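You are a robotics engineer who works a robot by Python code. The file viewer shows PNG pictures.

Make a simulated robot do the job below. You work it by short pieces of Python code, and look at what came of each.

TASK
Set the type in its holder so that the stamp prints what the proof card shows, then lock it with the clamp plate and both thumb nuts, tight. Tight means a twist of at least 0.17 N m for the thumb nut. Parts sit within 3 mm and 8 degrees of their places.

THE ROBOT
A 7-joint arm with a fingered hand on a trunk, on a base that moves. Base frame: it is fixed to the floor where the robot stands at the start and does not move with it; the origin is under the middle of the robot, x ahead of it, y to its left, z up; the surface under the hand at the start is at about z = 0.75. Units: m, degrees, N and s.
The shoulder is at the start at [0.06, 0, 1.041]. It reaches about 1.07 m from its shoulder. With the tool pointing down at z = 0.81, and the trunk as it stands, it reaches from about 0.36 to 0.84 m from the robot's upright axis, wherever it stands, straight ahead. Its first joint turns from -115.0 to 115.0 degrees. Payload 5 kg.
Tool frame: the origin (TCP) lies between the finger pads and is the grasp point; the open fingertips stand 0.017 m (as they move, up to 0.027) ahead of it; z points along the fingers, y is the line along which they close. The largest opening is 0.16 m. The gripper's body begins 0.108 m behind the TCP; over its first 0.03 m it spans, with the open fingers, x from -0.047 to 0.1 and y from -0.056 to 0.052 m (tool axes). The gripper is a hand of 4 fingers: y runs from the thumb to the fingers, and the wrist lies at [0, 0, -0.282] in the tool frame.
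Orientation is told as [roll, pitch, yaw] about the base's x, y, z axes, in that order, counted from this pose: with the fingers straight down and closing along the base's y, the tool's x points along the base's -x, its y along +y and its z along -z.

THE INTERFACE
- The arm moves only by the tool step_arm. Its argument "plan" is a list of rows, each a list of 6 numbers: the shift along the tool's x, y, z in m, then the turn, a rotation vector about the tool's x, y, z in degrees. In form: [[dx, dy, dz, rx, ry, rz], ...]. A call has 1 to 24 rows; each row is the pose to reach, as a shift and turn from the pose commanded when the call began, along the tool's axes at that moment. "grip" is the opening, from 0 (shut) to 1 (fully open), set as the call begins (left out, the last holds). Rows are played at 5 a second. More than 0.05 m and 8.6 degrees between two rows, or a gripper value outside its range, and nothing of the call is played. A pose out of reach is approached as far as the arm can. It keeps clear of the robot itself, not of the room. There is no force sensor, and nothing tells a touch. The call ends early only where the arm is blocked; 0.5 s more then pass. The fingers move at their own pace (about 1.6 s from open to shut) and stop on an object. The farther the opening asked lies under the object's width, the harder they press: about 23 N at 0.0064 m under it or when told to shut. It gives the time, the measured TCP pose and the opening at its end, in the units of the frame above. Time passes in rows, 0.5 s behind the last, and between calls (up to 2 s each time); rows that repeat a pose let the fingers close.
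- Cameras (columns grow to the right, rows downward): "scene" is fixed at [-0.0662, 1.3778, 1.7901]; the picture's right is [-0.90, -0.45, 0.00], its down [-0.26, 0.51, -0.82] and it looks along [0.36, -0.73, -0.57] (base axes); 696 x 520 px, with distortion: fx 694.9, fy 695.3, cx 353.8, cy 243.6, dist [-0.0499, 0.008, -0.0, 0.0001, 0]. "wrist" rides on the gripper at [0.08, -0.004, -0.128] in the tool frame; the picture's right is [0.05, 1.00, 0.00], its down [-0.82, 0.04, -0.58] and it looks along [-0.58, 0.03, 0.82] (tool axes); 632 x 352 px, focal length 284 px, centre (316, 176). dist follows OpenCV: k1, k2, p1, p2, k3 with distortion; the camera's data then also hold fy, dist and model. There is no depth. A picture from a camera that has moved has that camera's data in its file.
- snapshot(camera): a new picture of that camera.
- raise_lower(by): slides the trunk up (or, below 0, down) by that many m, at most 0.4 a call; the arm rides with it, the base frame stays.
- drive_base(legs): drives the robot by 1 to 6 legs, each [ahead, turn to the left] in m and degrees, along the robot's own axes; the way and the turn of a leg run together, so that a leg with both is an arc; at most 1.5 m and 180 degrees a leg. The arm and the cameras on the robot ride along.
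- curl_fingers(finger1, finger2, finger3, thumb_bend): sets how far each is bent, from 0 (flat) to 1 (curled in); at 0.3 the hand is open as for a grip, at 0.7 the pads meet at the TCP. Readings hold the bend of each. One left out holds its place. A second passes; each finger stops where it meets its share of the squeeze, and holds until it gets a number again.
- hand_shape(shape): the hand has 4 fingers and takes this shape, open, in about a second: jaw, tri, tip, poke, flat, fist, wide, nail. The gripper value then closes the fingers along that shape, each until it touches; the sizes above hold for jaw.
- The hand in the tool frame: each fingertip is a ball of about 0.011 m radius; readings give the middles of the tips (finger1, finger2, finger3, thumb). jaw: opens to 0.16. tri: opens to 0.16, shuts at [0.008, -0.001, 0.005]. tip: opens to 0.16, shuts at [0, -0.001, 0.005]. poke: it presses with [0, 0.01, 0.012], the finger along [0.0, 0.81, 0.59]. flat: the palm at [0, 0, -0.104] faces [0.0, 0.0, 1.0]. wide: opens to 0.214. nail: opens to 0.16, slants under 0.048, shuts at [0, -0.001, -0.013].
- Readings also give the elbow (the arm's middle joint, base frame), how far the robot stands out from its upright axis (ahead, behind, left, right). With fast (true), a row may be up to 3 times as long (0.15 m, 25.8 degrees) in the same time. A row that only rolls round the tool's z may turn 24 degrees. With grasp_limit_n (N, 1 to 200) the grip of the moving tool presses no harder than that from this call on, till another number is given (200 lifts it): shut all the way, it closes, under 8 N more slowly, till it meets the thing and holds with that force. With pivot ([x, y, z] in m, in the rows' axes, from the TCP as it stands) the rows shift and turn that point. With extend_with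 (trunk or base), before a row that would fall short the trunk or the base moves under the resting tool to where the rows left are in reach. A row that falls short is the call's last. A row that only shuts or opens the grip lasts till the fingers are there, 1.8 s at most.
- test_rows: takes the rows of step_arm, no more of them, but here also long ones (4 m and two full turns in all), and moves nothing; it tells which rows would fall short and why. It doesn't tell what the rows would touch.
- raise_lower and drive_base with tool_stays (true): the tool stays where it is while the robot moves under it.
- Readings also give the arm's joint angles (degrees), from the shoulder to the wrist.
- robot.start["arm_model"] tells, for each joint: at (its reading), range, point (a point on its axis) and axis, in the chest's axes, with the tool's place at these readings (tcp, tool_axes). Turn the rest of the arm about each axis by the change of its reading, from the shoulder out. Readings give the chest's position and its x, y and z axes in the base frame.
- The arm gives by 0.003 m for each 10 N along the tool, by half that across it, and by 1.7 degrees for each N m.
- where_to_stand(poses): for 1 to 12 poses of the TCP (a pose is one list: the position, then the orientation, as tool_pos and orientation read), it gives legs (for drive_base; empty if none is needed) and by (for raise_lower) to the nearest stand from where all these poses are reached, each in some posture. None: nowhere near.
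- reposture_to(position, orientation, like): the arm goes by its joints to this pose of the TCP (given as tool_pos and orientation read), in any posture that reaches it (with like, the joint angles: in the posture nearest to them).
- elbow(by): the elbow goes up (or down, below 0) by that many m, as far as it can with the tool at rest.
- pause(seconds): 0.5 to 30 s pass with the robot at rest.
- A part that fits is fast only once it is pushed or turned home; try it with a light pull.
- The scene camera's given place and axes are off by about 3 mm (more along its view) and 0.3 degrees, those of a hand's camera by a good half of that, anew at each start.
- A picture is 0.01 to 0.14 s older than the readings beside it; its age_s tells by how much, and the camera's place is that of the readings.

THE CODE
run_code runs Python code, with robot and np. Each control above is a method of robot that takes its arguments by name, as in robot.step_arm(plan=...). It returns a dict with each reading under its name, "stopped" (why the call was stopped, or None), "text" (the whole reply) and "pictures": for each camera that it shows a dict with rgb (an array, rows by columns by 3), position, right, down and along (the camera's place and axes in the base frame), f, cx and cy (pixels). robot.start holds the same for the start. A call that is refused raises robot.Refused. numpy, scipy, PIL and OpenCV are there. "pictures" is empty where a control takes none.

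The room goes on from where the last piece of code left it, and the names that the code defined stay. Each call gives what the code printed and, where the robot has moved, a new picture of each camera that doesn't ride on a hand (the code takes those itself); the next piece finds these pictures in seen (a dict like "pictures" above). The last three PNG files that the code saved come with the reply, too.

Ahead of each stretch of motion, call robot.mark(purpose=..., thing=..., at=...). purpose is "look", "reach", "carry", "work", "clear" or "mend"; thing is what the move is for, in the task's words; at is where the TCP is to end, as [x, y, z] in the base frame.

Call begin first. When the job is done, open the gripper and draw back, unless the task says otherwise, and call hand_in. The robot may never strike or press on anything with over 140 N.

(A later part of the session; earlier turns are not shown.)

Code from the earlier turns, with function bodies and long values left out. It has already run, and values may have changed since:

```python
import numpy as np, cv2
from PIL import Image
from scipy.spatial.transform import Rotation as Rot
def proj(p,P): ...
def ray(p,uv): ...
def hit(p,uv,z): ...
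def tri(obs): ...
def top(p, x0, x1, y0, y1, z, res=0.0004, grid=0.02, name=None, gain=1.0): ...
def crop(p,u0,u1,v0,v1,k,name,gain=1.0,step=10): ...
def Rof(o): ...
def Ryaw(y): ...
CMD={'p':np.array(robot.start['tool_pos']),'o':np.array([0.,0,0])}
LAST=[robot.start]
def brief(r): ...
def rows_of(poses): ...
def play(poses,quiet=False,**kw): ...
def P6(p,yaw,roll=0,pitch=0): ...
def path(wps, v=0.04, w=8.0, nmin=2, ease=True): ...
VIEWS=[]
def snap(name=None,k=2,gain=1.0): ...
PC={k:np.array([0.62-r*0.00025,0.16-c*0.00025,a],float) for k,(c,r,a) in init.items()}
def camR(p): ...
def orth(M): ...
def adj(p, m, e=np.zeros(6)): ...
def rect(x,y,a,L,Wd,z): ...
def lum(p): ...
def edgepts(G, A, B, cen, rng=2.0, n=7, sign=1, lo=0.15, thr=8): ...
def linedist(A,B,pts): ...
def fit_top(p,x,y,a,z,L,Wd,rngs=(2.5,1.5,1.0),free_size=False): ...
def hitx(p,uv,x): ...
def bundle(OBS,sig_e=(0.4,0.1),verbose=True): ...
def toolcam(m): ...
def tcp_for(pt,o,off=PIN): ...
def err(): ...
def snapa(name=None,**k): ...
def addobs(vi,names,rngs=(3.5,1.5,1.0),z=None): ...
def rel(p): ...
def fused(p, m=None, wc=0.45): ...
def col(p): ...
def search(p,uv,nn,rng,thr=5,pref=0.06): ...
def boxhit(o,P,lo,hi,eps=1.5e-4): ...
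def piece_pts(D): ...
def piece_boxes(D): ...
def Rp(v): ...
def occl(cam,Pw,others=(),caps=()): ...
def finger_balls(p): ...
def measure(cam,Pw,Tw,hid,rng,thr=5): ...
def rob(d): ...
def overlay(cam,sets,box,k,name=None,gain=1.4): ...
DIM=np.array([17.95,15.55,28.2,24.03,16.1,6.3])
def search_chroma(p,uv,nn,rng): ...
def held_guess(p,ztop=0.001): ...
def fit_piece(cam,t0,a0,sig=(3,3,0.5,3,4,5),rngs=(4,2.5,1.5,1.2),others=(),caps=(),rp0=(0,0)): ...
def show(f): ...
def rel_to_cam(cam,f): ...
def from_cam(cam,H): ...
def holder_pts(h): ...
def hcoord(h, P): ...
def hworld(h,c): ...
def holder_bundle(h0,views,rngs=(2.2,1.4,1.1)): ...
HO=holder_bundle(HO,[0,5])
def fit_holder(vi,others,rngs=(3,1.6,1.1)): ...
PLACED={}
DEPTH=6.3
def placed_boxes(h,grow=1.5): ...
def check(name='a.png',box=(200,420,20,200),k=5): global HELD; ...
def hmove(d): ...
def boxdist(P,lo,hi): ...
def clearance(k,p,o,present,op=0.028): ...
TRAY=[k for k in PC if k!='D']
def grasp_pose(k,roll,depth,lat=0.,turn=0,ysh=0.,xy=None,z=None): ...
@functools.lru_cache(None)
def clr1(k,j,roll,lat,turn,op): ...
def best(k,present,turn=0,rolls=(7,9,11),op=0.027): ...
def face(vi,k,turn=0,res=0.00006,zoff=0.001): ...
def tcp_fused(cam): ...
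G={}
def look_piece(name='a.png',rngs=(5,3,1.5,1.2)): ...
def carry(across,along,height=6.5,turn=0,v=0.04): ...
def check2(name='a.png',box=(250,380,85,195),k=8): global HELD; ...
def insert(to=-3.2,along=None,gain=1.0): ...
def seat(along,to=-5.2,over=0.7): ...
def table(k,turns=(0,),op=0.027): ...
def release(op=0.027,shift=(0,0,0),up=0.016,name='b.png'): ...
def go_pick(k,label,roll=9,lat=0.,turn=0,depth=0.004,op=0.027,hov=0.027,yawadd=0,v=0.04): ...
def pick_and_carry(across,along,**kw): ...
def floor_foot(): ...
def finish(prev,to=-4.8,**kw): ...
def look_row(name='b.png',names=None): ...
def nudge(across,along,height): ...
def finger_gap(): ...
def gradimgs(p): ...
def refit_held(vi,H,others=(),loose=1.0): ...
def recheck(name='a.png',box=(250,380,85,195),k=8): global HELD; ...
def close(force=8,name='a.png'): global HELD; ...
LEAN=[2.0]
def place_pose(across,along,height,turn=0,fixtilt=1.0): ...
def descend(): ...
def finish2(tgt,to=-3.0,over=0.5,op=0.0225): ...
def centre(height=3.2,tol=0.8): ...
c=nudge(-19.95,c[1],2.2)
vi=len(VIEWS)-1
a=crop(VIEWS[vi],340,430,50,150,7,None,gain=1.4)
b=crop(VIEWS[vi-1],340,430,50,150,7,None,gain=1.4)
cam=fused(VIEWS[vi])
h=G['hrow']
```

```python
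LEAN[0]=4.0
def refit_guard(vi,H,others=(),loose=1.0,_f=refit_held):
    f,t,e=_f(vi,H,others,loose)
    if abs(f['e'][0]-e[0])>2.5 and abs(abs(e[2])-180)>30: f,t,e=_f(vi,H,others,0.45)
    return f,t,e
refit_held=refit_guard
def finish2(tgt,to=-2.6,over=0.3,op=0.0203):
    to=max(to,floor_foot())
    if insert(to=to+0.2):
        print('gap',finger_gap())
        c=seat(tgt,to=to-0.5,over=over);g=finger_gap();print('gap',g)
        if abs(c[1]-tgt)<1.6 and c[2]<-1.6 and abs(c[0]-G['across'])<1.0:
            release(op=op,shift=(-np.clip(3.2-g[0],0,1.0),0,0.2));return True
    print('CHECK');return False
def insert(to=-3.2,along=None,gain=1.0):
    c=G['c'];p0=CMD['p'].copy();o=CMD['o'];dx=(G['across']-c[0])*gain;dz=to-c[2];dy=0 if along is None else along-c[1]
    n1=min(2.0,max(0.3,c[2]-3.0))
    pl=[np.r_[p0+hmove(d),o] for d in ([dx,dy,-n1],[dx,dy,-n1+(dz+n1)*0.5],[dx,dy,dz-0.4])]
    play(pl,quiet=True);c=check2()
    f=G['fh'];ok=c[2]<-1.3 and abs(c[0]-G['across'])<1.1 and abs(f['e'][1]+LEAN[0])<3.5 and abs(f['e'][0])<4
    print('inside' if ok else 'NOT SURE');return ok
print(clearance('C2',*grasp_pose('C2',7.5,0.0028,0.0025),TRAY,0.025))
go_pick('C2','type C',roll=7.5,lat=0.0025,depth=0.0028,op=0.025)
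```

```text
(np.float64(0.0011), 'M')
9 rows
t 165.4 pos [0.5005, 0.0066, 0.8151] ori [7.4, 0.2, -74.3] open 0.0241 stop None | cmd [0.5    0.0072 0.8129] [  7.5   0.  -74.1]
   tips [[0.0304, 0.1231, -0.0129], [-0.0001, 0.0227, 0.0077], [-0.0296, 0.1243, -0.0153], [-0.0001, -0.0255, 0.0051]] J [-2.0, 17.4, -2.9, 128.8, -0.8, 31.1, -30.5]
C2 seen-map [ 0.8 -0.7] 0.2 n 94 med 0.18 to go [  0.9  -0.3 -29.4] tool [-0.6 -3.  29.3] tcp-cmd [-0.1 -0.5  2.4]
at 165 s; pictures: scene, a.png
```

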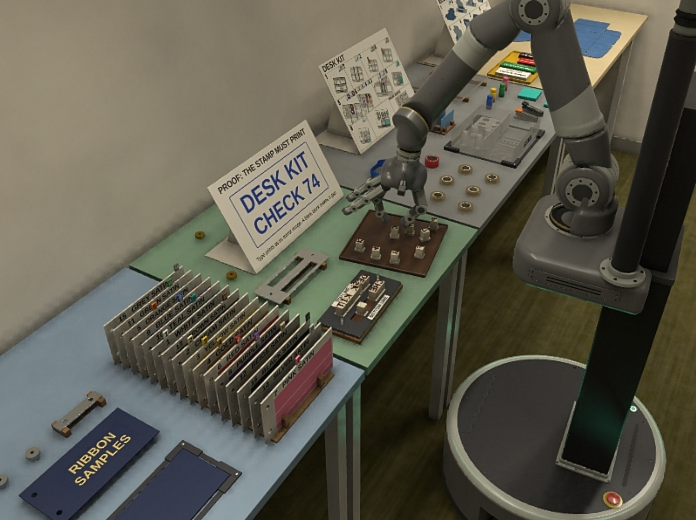

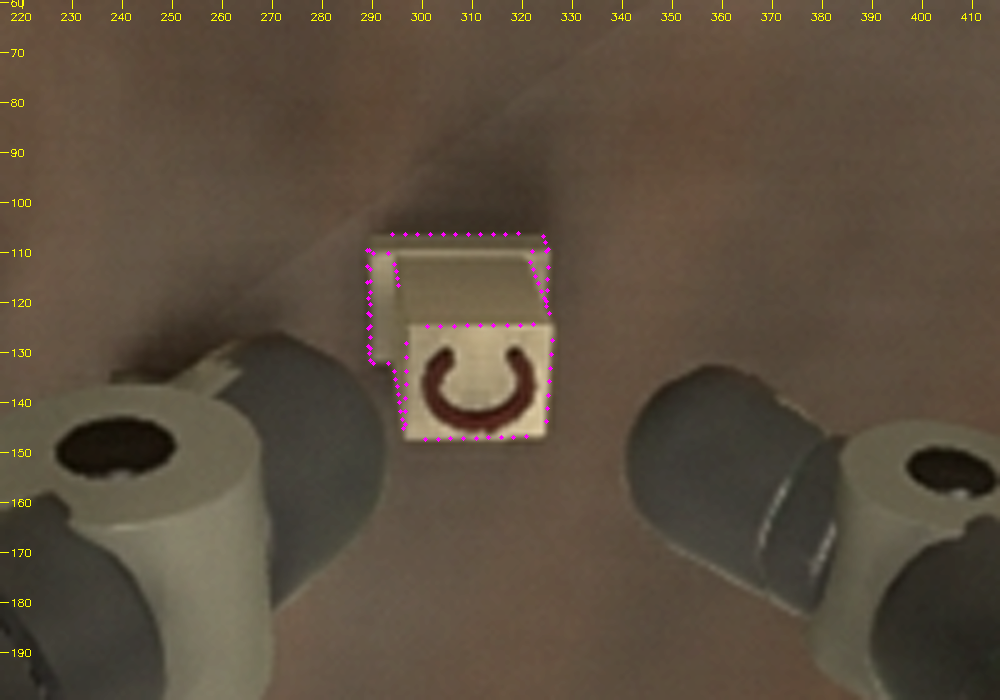

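```python
def descend():
    o=CMD['o'].copy();o[2]+=np.clip((G['f']['e'][2]-PC[G['k']][2]+180)%360-180,-3,3)*0.6
    p0=CMD['p'].copy();e=G['tcp']-p0;c=G['goal']-(0.35*e+0.65*np.array([0.0000,0.0008,0]));c[2]=G['goal'][2]+0.0011-0.2*e[2];d=c-p0
    pl=[np.r_[p0+d*[1,1,0.35],o],np.r_[p0+d*[1,1,0.75],o],np.r_[p0+d*[1,1,0.95],o],np.r_[c,o]]
    play(pl,quiet=True)
    look_piece(None,rngs=(3.5,2,1.5,1.2))
    return np.abs(G['d'][:2]).max()<0.0025 and -0.0013<G['d'][2]<0.0017
c=pick_and_carry(-19.9,PLACED['E2'][1]+16+3.5,height=7.0)
if c is not None: print(finger_gap(),floor_foot())
```

```text
C2 seen-map [ 0.8 -0.4] -0.4 n 77 med 0.27 to go [-1.5  0.2 -0.5] tool [ 0.6 -1.5  0.4] tcp-cmd [ 1.5  0.5 -0.1]
t 168.0 pos [0.5031, 0.007, 0.7868] ori [7.5, 0.2, -74.3] open 0.0139 stop None | cmd [0.5009 0.0061 0.7865] [  7.5   0.  -74. ]
   tips [[0.0301, 0.1102, -0.0024], [0.0007, 0.0166, 0.006], [-0.0301, 0.113, -0.005], [0.0005, -0.0202, 0.0038]] J [-1.5, 21.2, -2.2, 129.0, 1.2, 26.4, -30.0]
held top [502.6   4.4 785.3] foot [503.3   4.6 757.1] e [-0.  -1.5 14.8] n 47 med 0.12 foot in tool [-2.6 -3.3 28.8] finger depth 2.6
12 rows [ 10.    0.2 -90.5]
t 170.9 pos [0.4377, 0.2908, 0.8066] ori [9.9, 0.2, -90.4] open 0.0138 stop None | cmd [0.4379 0.2886 0.8082] [ 10.    0.2 -90.5]
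   tips [[0.0303, 0.0954, 0.0047], [0.0007, 0.0166, 0.006], [-0.0296, 0.094, 0.005], [0.0005, -0.0202, 0.0038]] J [-47.4, 22.2, -6.8, 123.2, -16.5, 31.7, 40.9]
view 103 foot [-20.3   -3.86   5.83] (prior [-20.45  -4.01   5.98] ) top [-22.05  -3.91  33.97] e [ 0.  -3.6  1. ] med -1.67 holder [ 0.07 -0.05 -0.07 -0.07] tcp-cmd [-0.29  2.2  -1.54]
(np.float64(8.63), array([-4.7, -1.2, 32.1])) -5.889841384936855
at 171 s; pictures: scene, b.png, a.png
```

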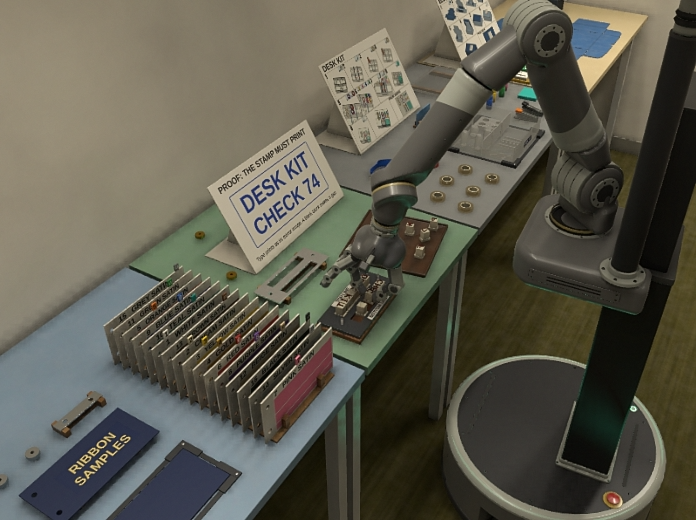

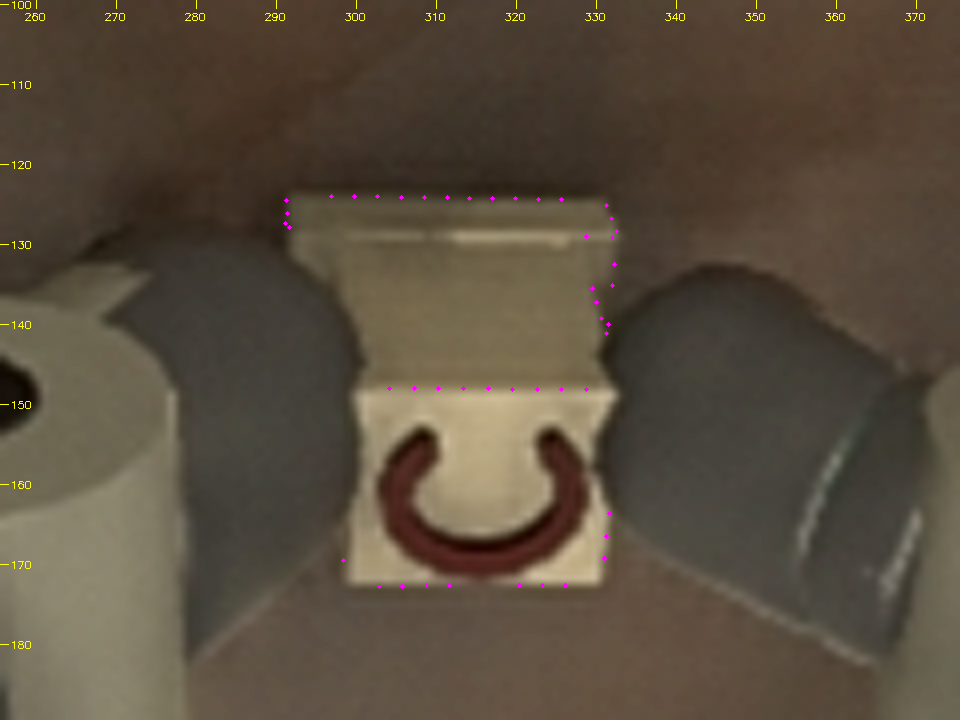

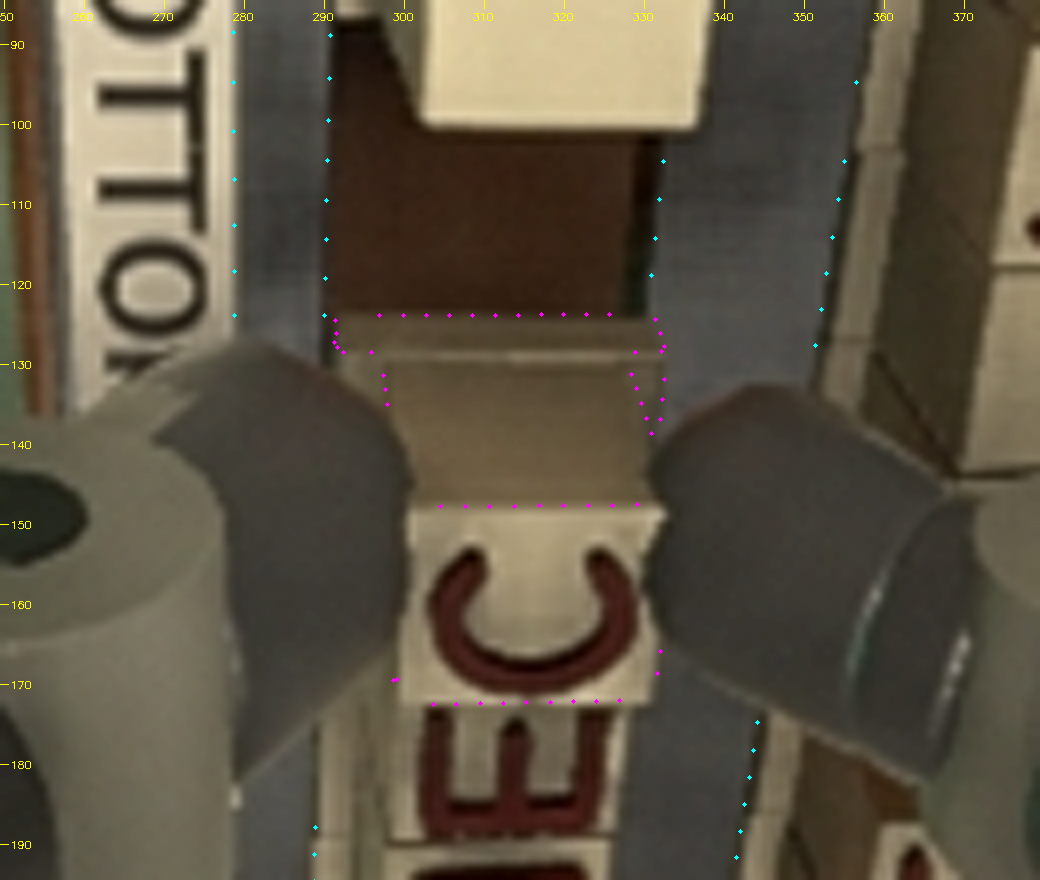

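```python
G['across']=-20.05
finish2(PLACED['E2'][1]+16)
table('K1',op=0.026)
```

```text
view 104 foot [-19.86  -5.01  -2.  ] (prior [-19.85  -4.75  -1.97] ) top [-21.53  -5.02  26.15] e [-0.  -3.4  0.8] med -1.93 holder [0.82 0.25 0.17 0.05] tcp-cmd [ 0.21  1.89 -1.72]
inside
gap (np.float64(3.43), array([-4.2, -2.2, 24.3]))
view 105 foot [-19.89  -9.03  -2.28] (prior [-19.64  -9.3   -2.24] ) top [-21.27  -9.48  25.89] e [ 0.9 -2.8  1. ] med -1.81 holder [ 0.28 -0.08  0.04 -0.26] tcp-cmd [ 1.26  1.87 -0.92]
gap (np.float64(3.14), array([-4. , -6.5, 24.1]))
placed C2 [-20.22  -8.02  -6.34] [-0.2  0.1  0.7] n 76 med 0.19
K1 0 5 ['0.7 Y', '-0.2 Y', '-1.1 Y', '-2.1 Y', '-3.0 Y']
K1 0 7 ['1.4 4', '1.7 Y', '0.9 Y', '0.1 Y', '-0.6 Y']
K1 0 9 ['1.8 4', '2.7 4', '3.2 Y', '2.6 Y', '2.0 Y']
K1 0 11 ['2.3 4', '3.1 4', '4.1 4', '5.0 4', '4.7 Y']
at 174 s; pictures: scene, a.png, b.png
```

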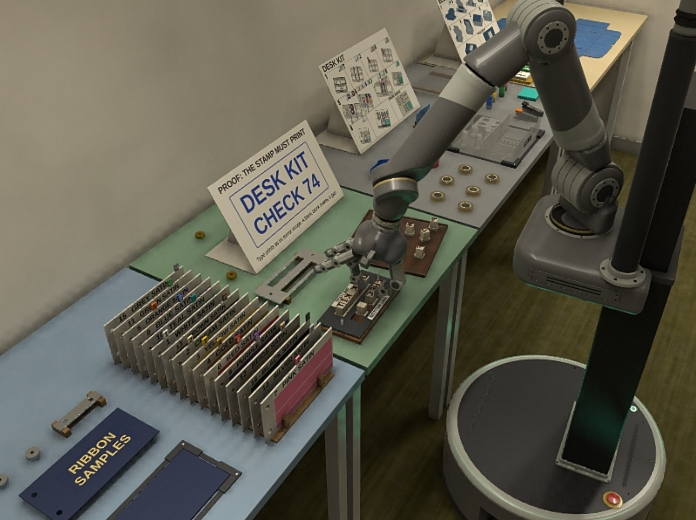

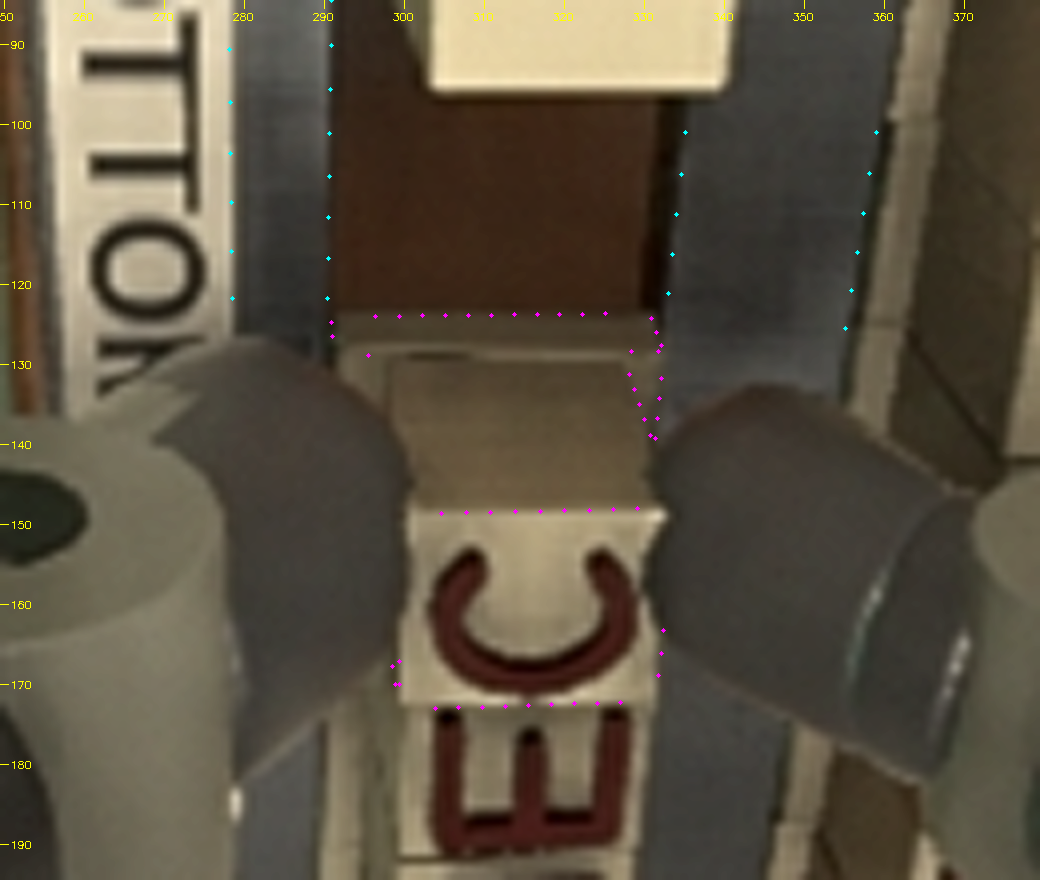

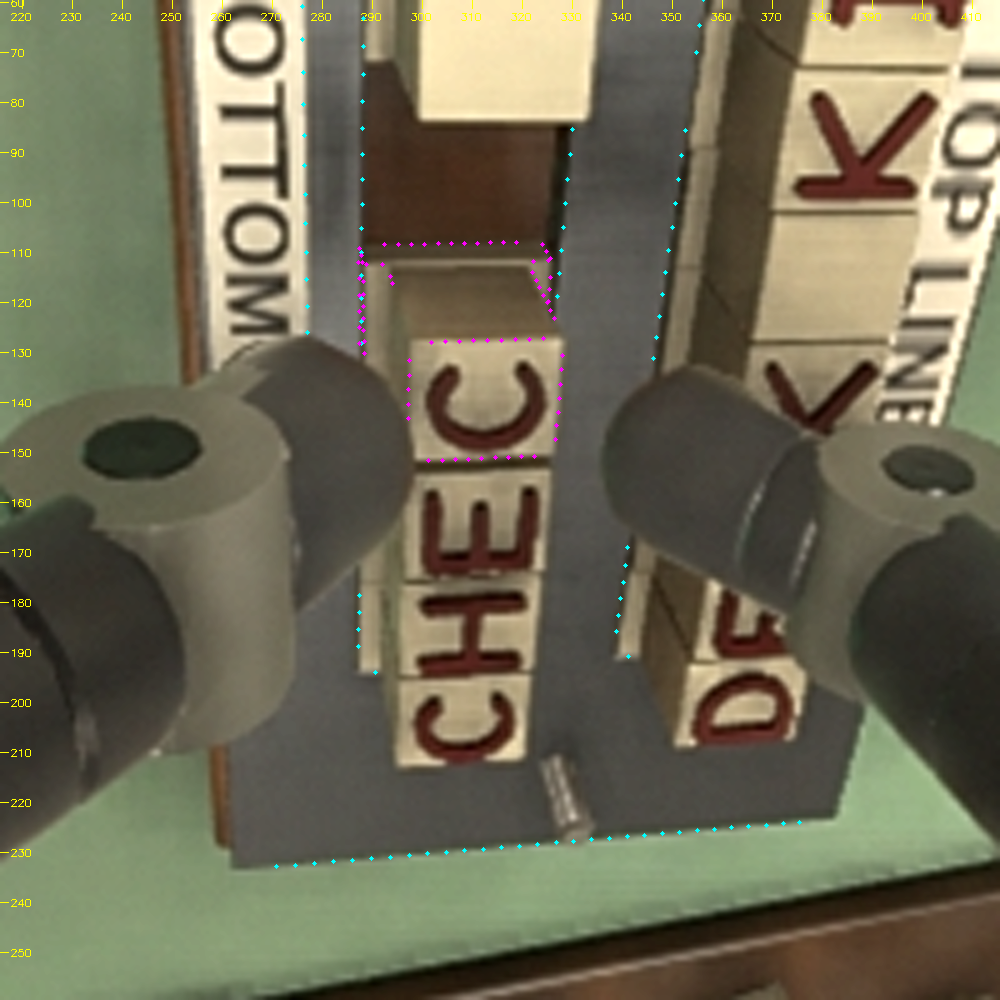

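```python
print(grasp_pose('K1',7,0.0028,-0.0005))
go_pick('K1','type K',roll=7,lat=-0.0005,depth=0.0028,op=0.025)
```

```text
(array([0.55596956, 0.09884795, 0.78601805]), array([   7.        ,    0.        , -264.01956244]))
22 rows
t 179.2 pos [0.5543, 0.1007, 0.8132] ori [7.2, 0.0, 96.0] open 0.0251 stop None | cmd [0.556  0.0988 0.813 ] [   7.    0. -264.]
   tips [[0.0296, 0.1227, -0.0134], [-0.0001, 0.0221, 0.0073], [-0.0296, 0.125, -0.0151], [0.0003, -0.0252, 0.0041]] J [-44.0, 39.6, -42.8, 104.2, 13.2, 66.5, 142.4]
K1 seen-map [-0.8 -0.9] 0.4 n 100 med 0.20 to go [  1.9  -3.1 -26.9] tool [ 3.3 -5.  26.5] tcp-cmd [-2.7  2.2 -0.1]
at 179 s; pictures: scene, a.png
```

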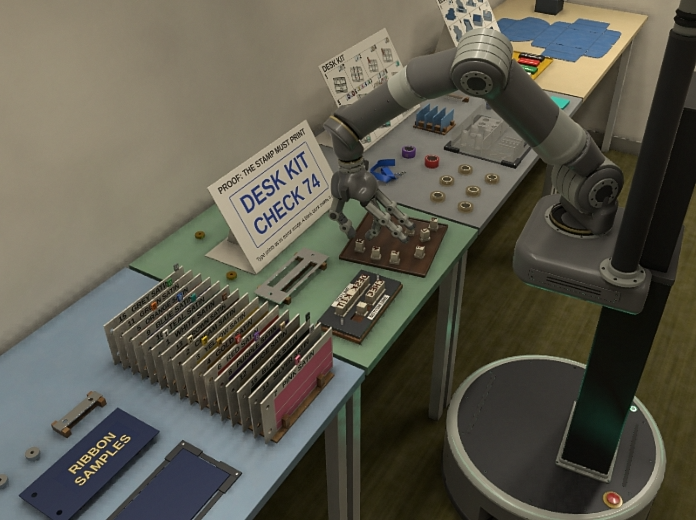

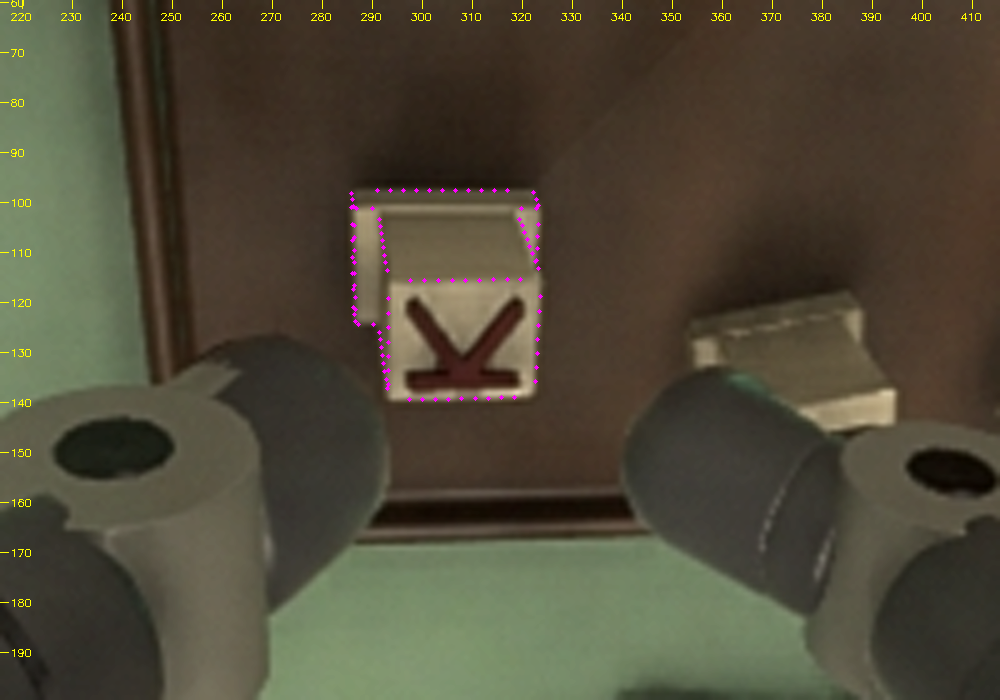

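```python
def carry(across,along,height=6.5,turn=0,v=0.04):
    p,o=place_pose(across,along,height,turn);G.update(across=across,along=along)
    p=p-np.array([0,0.0012,-0.0012])
    p0=CMD['p'].copy();o0=CMD['o'].copy();top_=0.842
    d=p-p0;d[2]=0;u=d/np.linalg.norm(d)
    w=[np.r_[p0+[0,0,0.034],o0],np.r_[p0[:2]+u[:2]*0.03,top_,o0+(o-o0)*0.12],np.r_[p[:2]-u[:2]*0.018,top_+0.002,o0+(o-o0)*0.95],np.r_[p+[0,0,0.026],o]]
    pl=path(w+[np.r_[p,o]],v=v,w=8.5)
    pl=pl[:-1]+[np.r_[p+[0,0,0.002],o],pl[-1]] if np.linalg.norm(pl[-2][:3]-p)>0.008 else pl
    tail=None
    if len(pl)>24: pl=path(w,v=v,w=8.55);tail=[np.r_[p+[0,0,z],o] for z in (0.017,0.007,0.002,0)]
    tr=robot.test_rows(plan=rows_of(pl[:24]))['text'].split('\n')[0]
    if 'every row is in reach' not in tr: print(tr);return
    robot.mark(purpose='carry',thing=G['label'],at=[float(x) for x in p-[0,0,(height+3)*1e-3]])
    print(len(pl),'rows',np.round(o,1));play(pl,quiet=tail is not None)
    if tail: play(tail)
    return check2()
c=pick_and_carry(-20.05,12.2,height=7.0)
if c is not None: print(finger_gap(),floor_foot())
```

```text
K1 seen-map [-0.3 -0.2] 0.1 n 83 med 0.20 to go [ 1.5 -1.3 -1.4] tool [ 1.4 -1.5  1.2] tcp-cmd [-2.   3.3  0.3]
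K1 seen-map [-0.3 -0.2] 0.2 n 83 med 0.22 to go [ 1.4 -1.3 -1.4] tool [ 1.4 -1.5  1.2] tcp-cmd [-2.   3.3  0.3]
off target
at 180 s; pictures: scene, a.png
```

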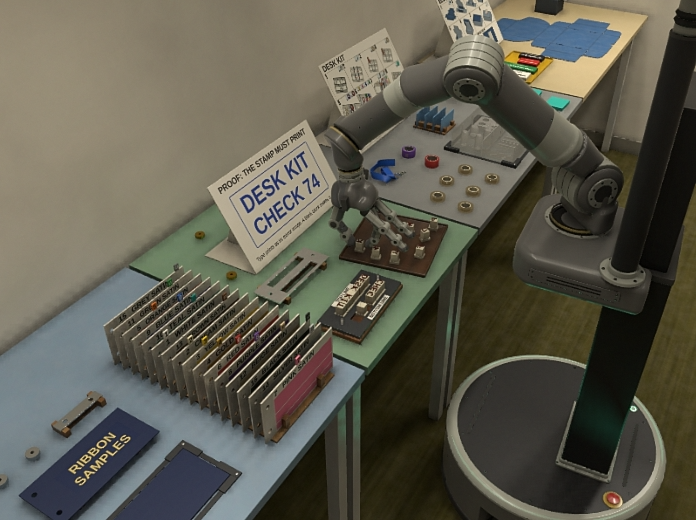

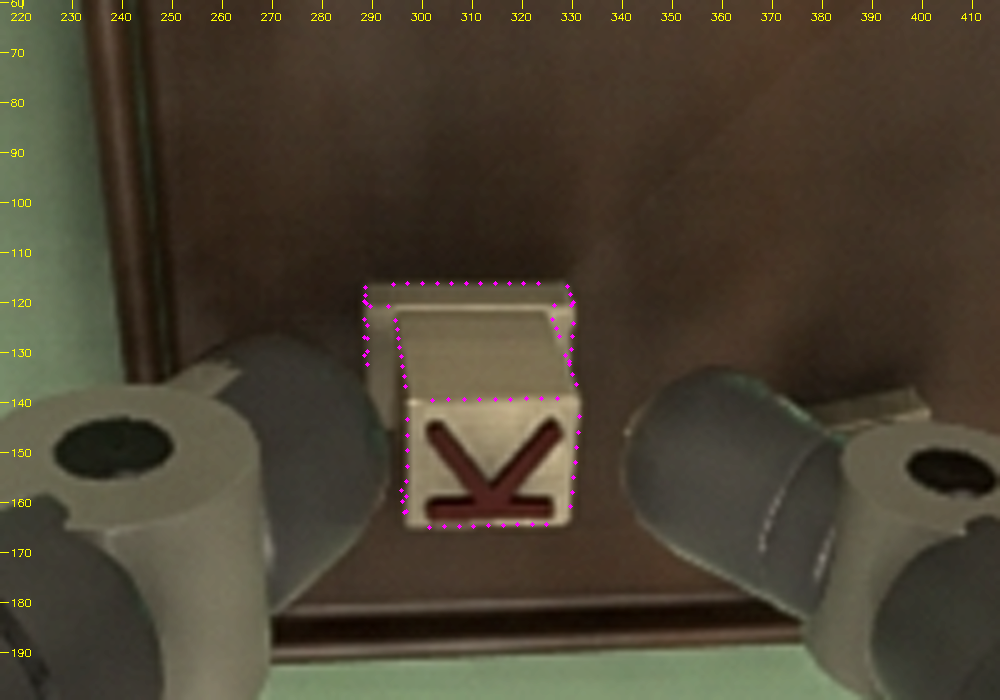

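```python
def settle_and_carry(across,along,height=7.0):
    play([np.r_[CMD['p']+G['d']*[0.6,0.6,0.65],CMD['o']]],quiet=True);look_piece(None,rngs=(3.5,2,1.5,1.2))
    if -0.0013<G['d'][2]<0.002 and np.abs(G['d'][:2]).max()<0.0025:
        close(name='b.png')
        if 0.010<LAST[0]['opening']<0.019: c=carry(across,along,height=height);print(finger_gap(),floor_foot())
settle_and_carry(-20.05,12.2)
```

```text
K1 seen-map [ 0.4 -1.3] 0.1 n 82 med 0.20 to go [ 0.8  0.  -0.7] tool [ 0.  -0.9  0.6] tcp-cmd [-1.4  1.6  0.5]
t 182.4 pos [0.5557, 0.0974, 0.786] ori [7.1, 0.0, 96.1] open 0.0151 stop None | cmd [0.557  0.0959 0.7862] [   7.     0.  -263.8]
   tips [[0.0301, 0.1094, -0.002], [-0.0004, 0.0165, 0.0059], [-0.03, 0.1104, -0.0039], [0.0, -0.0198, 0.0039]] J [-42.6, 42.2, -41.4, 104.5, 16.2, 63.5, 141.5]
held top [555.7  96.8 785.3] foot [554.9  97.  757.1] e [ -0.6  -1.6 186.1] n 56 med 0.19 foot in tool [ 0.5 -2.9 28.9] finger depth 2.6
23 rows [  9.5   0.6 -91.3]
t 188.8 pos [0.4367, 0.3037, 0.8091] ori [9.3, 0.5, -91.3] open 0.0142 stop None | cmd [0.438  0.3025 0.8087] [  9.5   0.6 -91.3]
   tips [[0.0293, 0.095, 0.0043], [-0.0004, 0.0165, 0.0059], [-0.0301, 0.0937, 0.0035], [0.0, -0.0198, 0.0039]] J [-48.0, 22.9, -6.6, 121.6, -15.6, 33.2, 41.2]
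view 112 foot [-21.68  10.59   7.26] (prior [-21.57  10.98   7.38] ) top [-23.21  11.02  35.41] e [-0.8 -3.1 -0.6] med -1.77 holder [-0.15  0.6   0.3   0.83] tcp-cmd [-1.1   0.74 -0.46]
(np.float64(10.36), array([-5.8, 10.1, 33.4])) -6.149660807812211
at 189 s; pictures: scene, b.png, a.png
```

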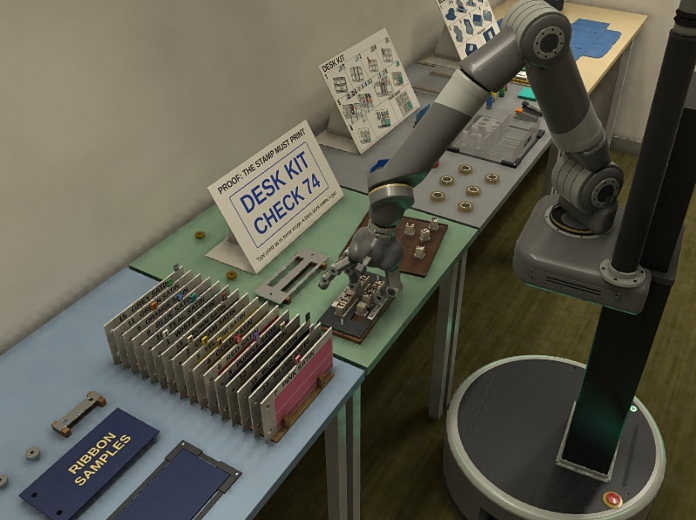

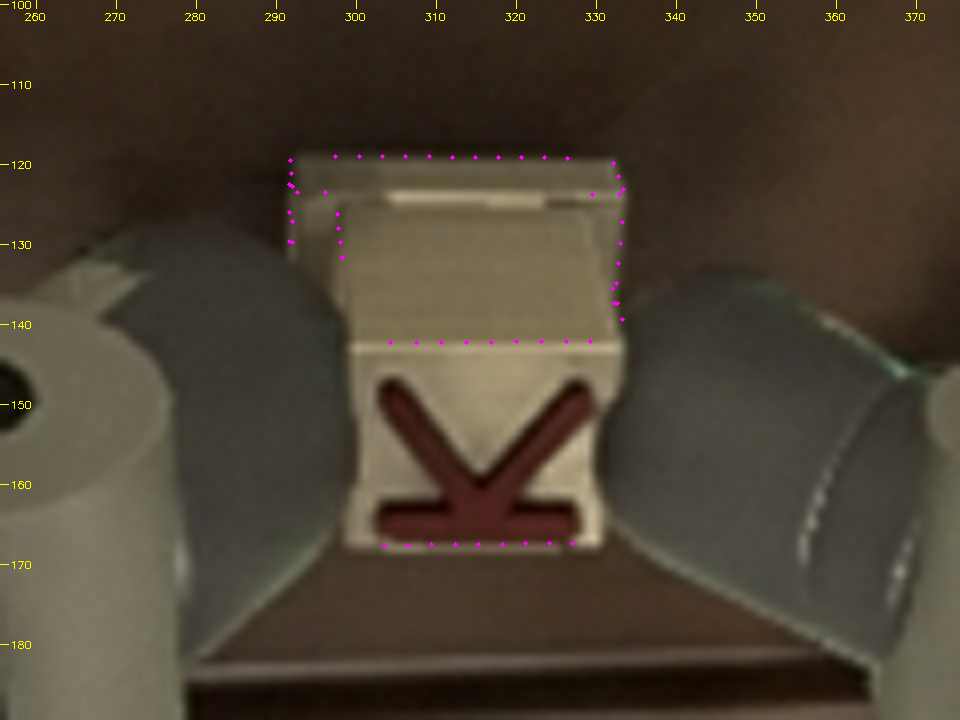

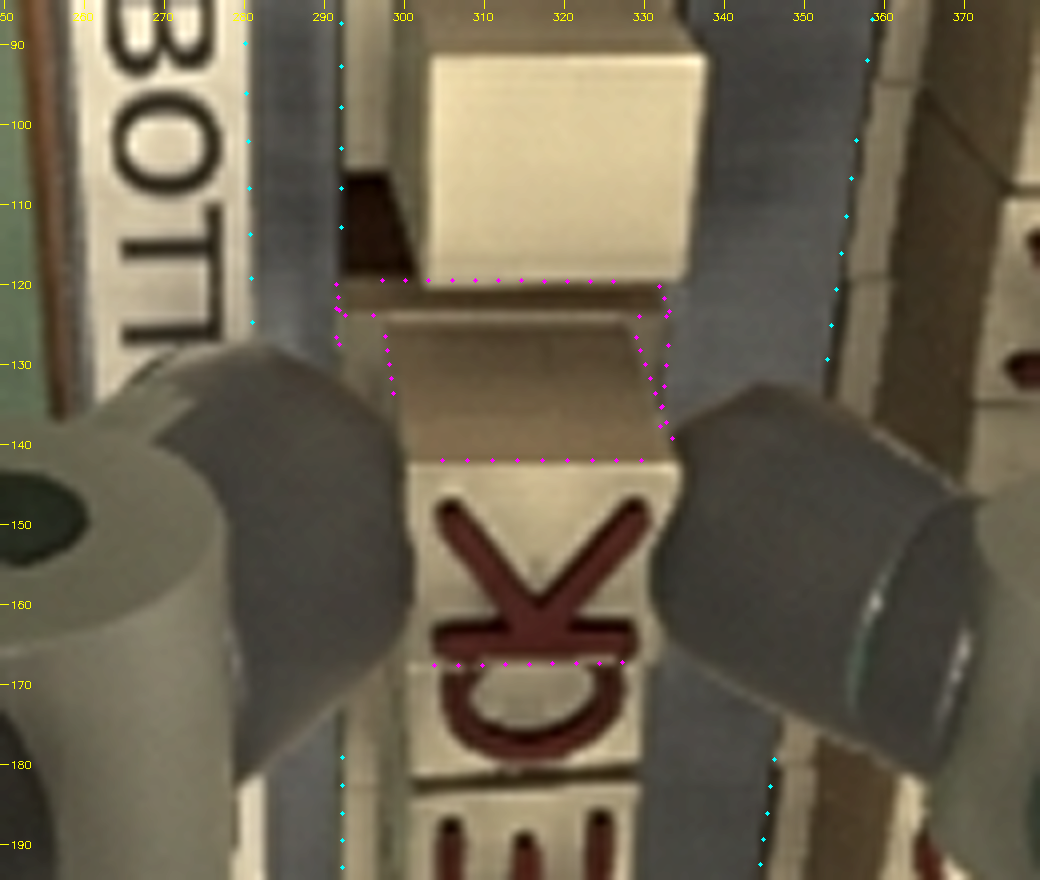

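```python
c=G['c'];c=nudge(c[0]+0.5*(G['across']-c[0]),c[1]+0.4,3.2)
if abs(c[0]-G['across'])<1.3: finish2(7.2)
```

```text
view 113 foot [-20.18  11.88   3.14] (prior [-20.55  12.08   3.21] ) top [-22.31  12.44  31.25] e [-1.1 -4.4 -0.6] med -1.51 holder [1.18 0.   0.33 0.41] tcp-cmd [-0.15  1.26 -0.88]
view 114 foot [-17.74  12.34  -1.58] (prior [-19.83  12.4   -1.85] ) top [-21.41  12.63  26.38] e [-0.6 -7.5  0.1] med -1.50 holder [-0.39 -0.57  0.3   0.32] tcp-cmd [-0.71  1.12 -0.05]
NOT SURE
CHECK
at 190 s; pictures: scene, a.png
```

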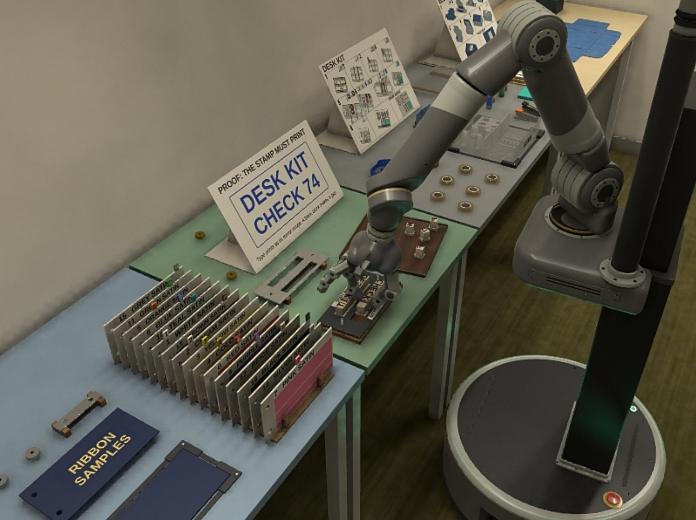

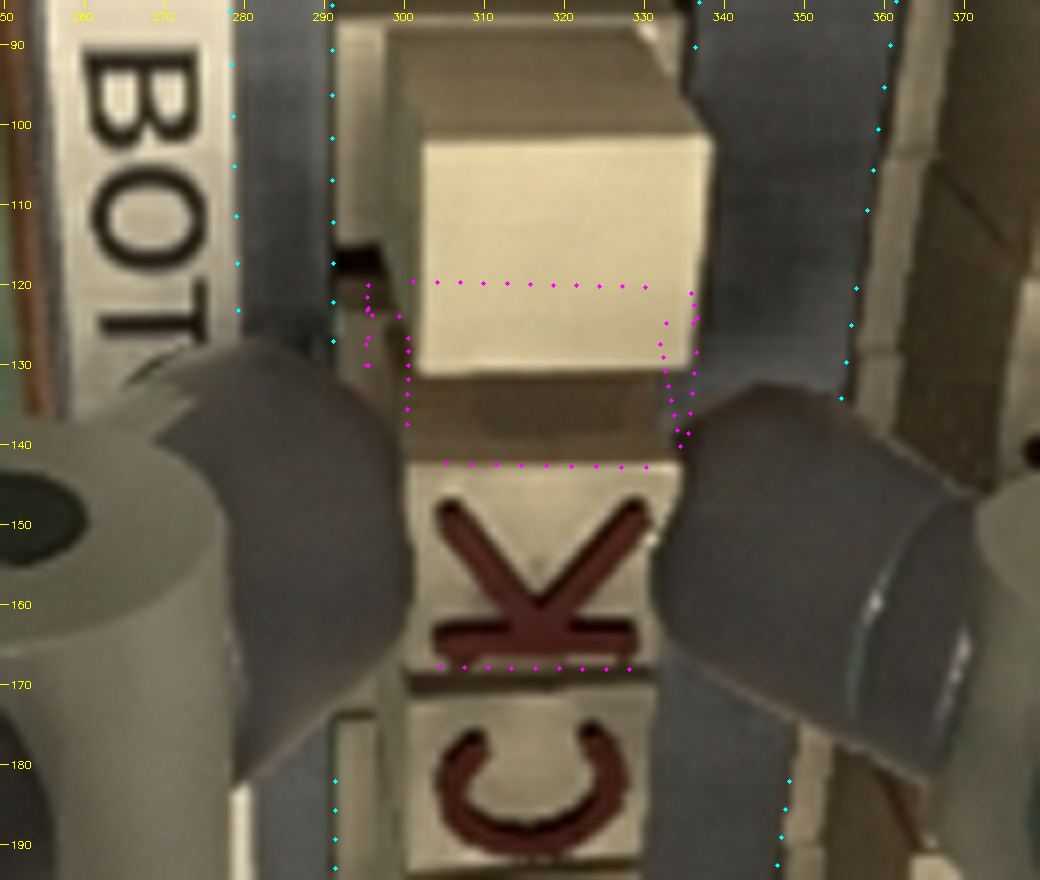

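```python
def held_from_G(vi):
    cam=fused(VIEWS[vi]);tcp,Rt=tcp_fused(cam);R=Rt@G['RT'];t=tcp+Rt@G['footT']+R@np.array([0,0,DIM[2]*1e-3])
    return rel_to_cam(cam,dict(t=t,e=Rot.from_matrix(R).as_euler('xyz',degrees=True)))
f,_,_=refit_held(112,held_from_G(112));HELD=rel_to_cam(fused(VIEWS[112]),f)
_rg=refit_held
refit_held=lambda vi,H,others=(),loose=1.0:_rg(vi,H,[b for j,b in zip(PLACED,placed_boxes(HO,1.0)) if j=='B2'],0.25)
recheck(name='b.png')
c=seat(7.2,to=-3.2,over=0.2);g=finger_gap();print(g)
```

```text
foot [-20.32  12.49  -1.74] top [-21.8   12.8   26.42] e [-0.6 -3.  -0.5] -1.802694221948637
view 115 foot [-20.33   7.22  -4.16] (prior [-20.56   6.94  -4.15] ) top [-21.93   7.31  24.  ] e [-0.1 -3.3 -0.5] med -2.08 holder [ 0.21  0.52  0.26 -0.18] tcp-cmd [-1.07  1.52 -0.68]
(np.float64(2.28), array([-4.7,  6.6, 22. ]))
at 191 s; pictures: scene, b.png, a.png
```

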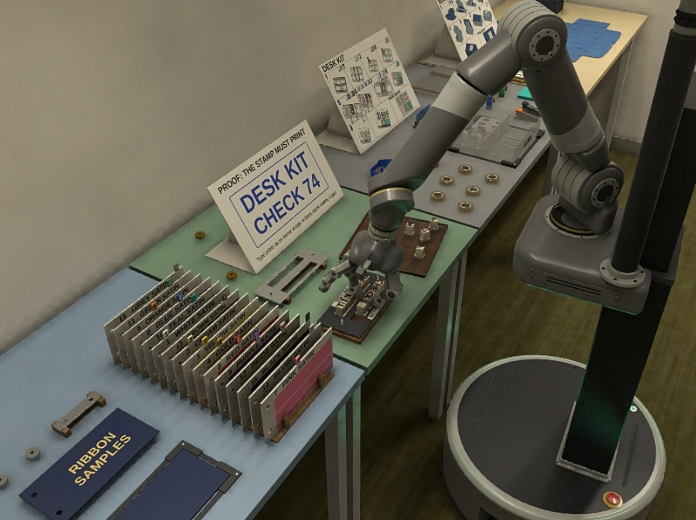

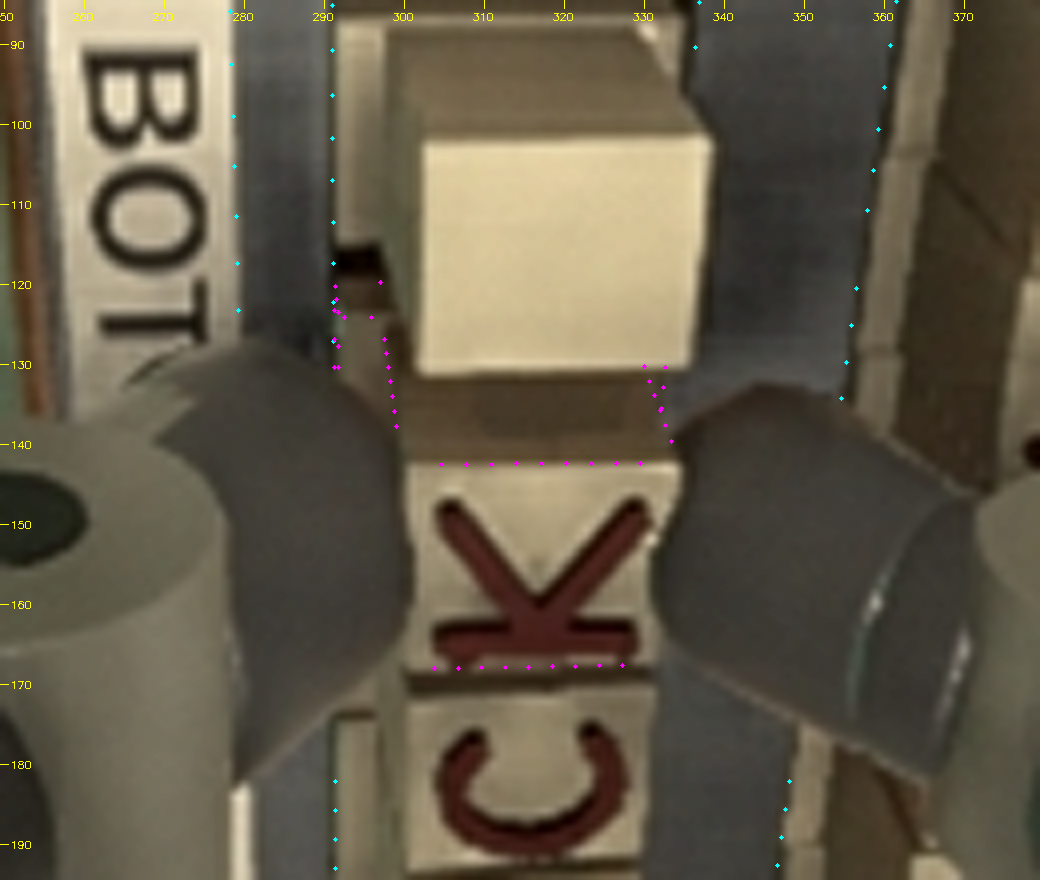

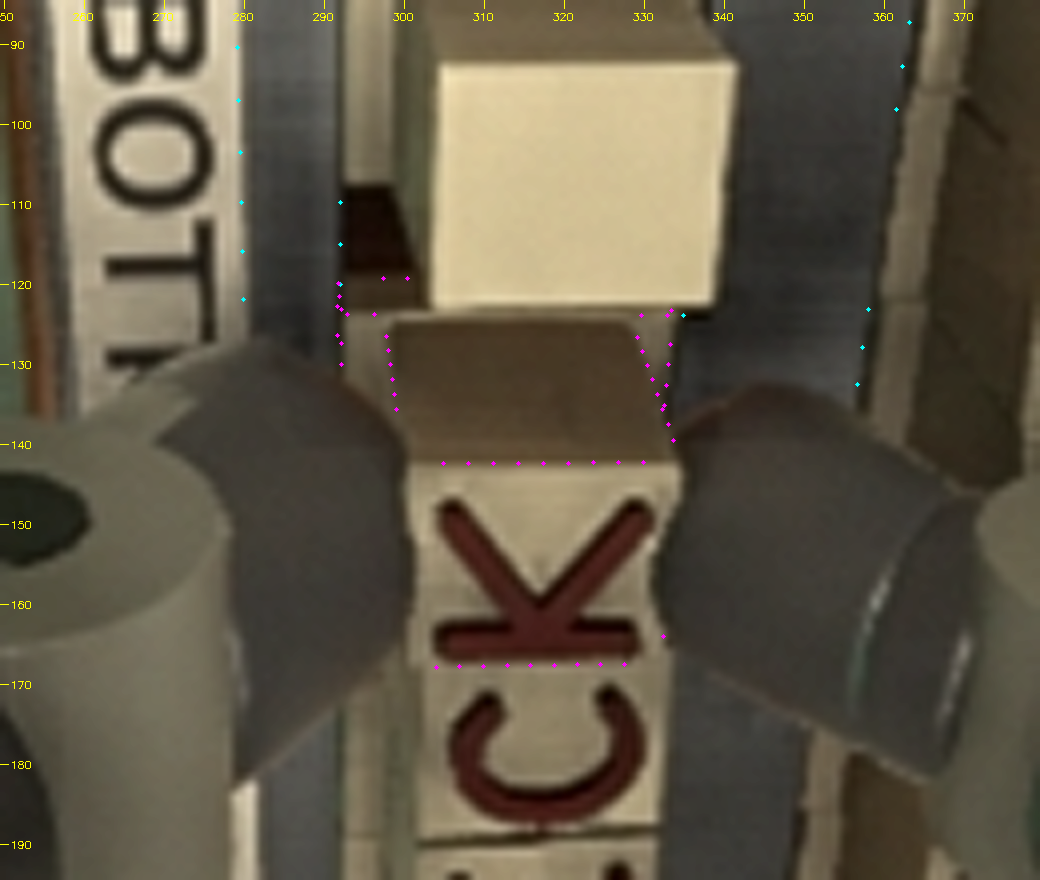

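```python
refit_held=_rg
release(op=0.0203,shift=(-0.6,0,1.0))
print(G['hrow'][:4]-HO[:4])
table('7',op=0.026)
go_pick('7','type 7',roll=10,depth=0.0028,op=0.026,hov=0.029)
```

```text
placed K1 [-20.31   7.25  -6.33] [ 0.1  0.1 -0.1] n 80 med 0.26
[0.91112085 0.17106346 0.24526617 0.3441013 ]
7 0 5 ['7.9 P', '8.9 P', '9.5 Y', '8.6 Y', '7.7 Y']
7 0 7 ['6.9 P', '8.0 P', '9.2 P', '10.2 Y', '9.3 Y']
7 0 9 ['6.2 P', '7.4 P', '8.7 P', '9.9 P', '11.2 P']
7 0 11 ['6.1 P', '7.4 P', '8.6 P', '9.9 P', '11.1 P']
10 rows
t 195.0 pos [0.4242, -0.0181, 0.8114] ori [10.1, 0.2, -39.3] open 0.0261 stop None | cmd [ 0.426  -0.018   0.8141] [ 10.    0.  -39.2]
   tips [[0.0304, 0.1253, -0.0148], [0.0, 0.0229, 0.0071], [-0.0303, 0.1249, -0.0147], [-0.0003, -0.0263, 0.0037]] J [7.4, 11.0, -2.2, 139.7, 13.7, 30.2, -86.9]
7 seen-map [-0.6 -1.1] 0.7 n 88 med 0.20 to go [  0.9  -1.8 -26.9] tool [-2.  -5.5 26.3] tcp-cmd [-1.5  0.6 -2.1]
at 195 s; pictures: scene, b.png, a.png
```

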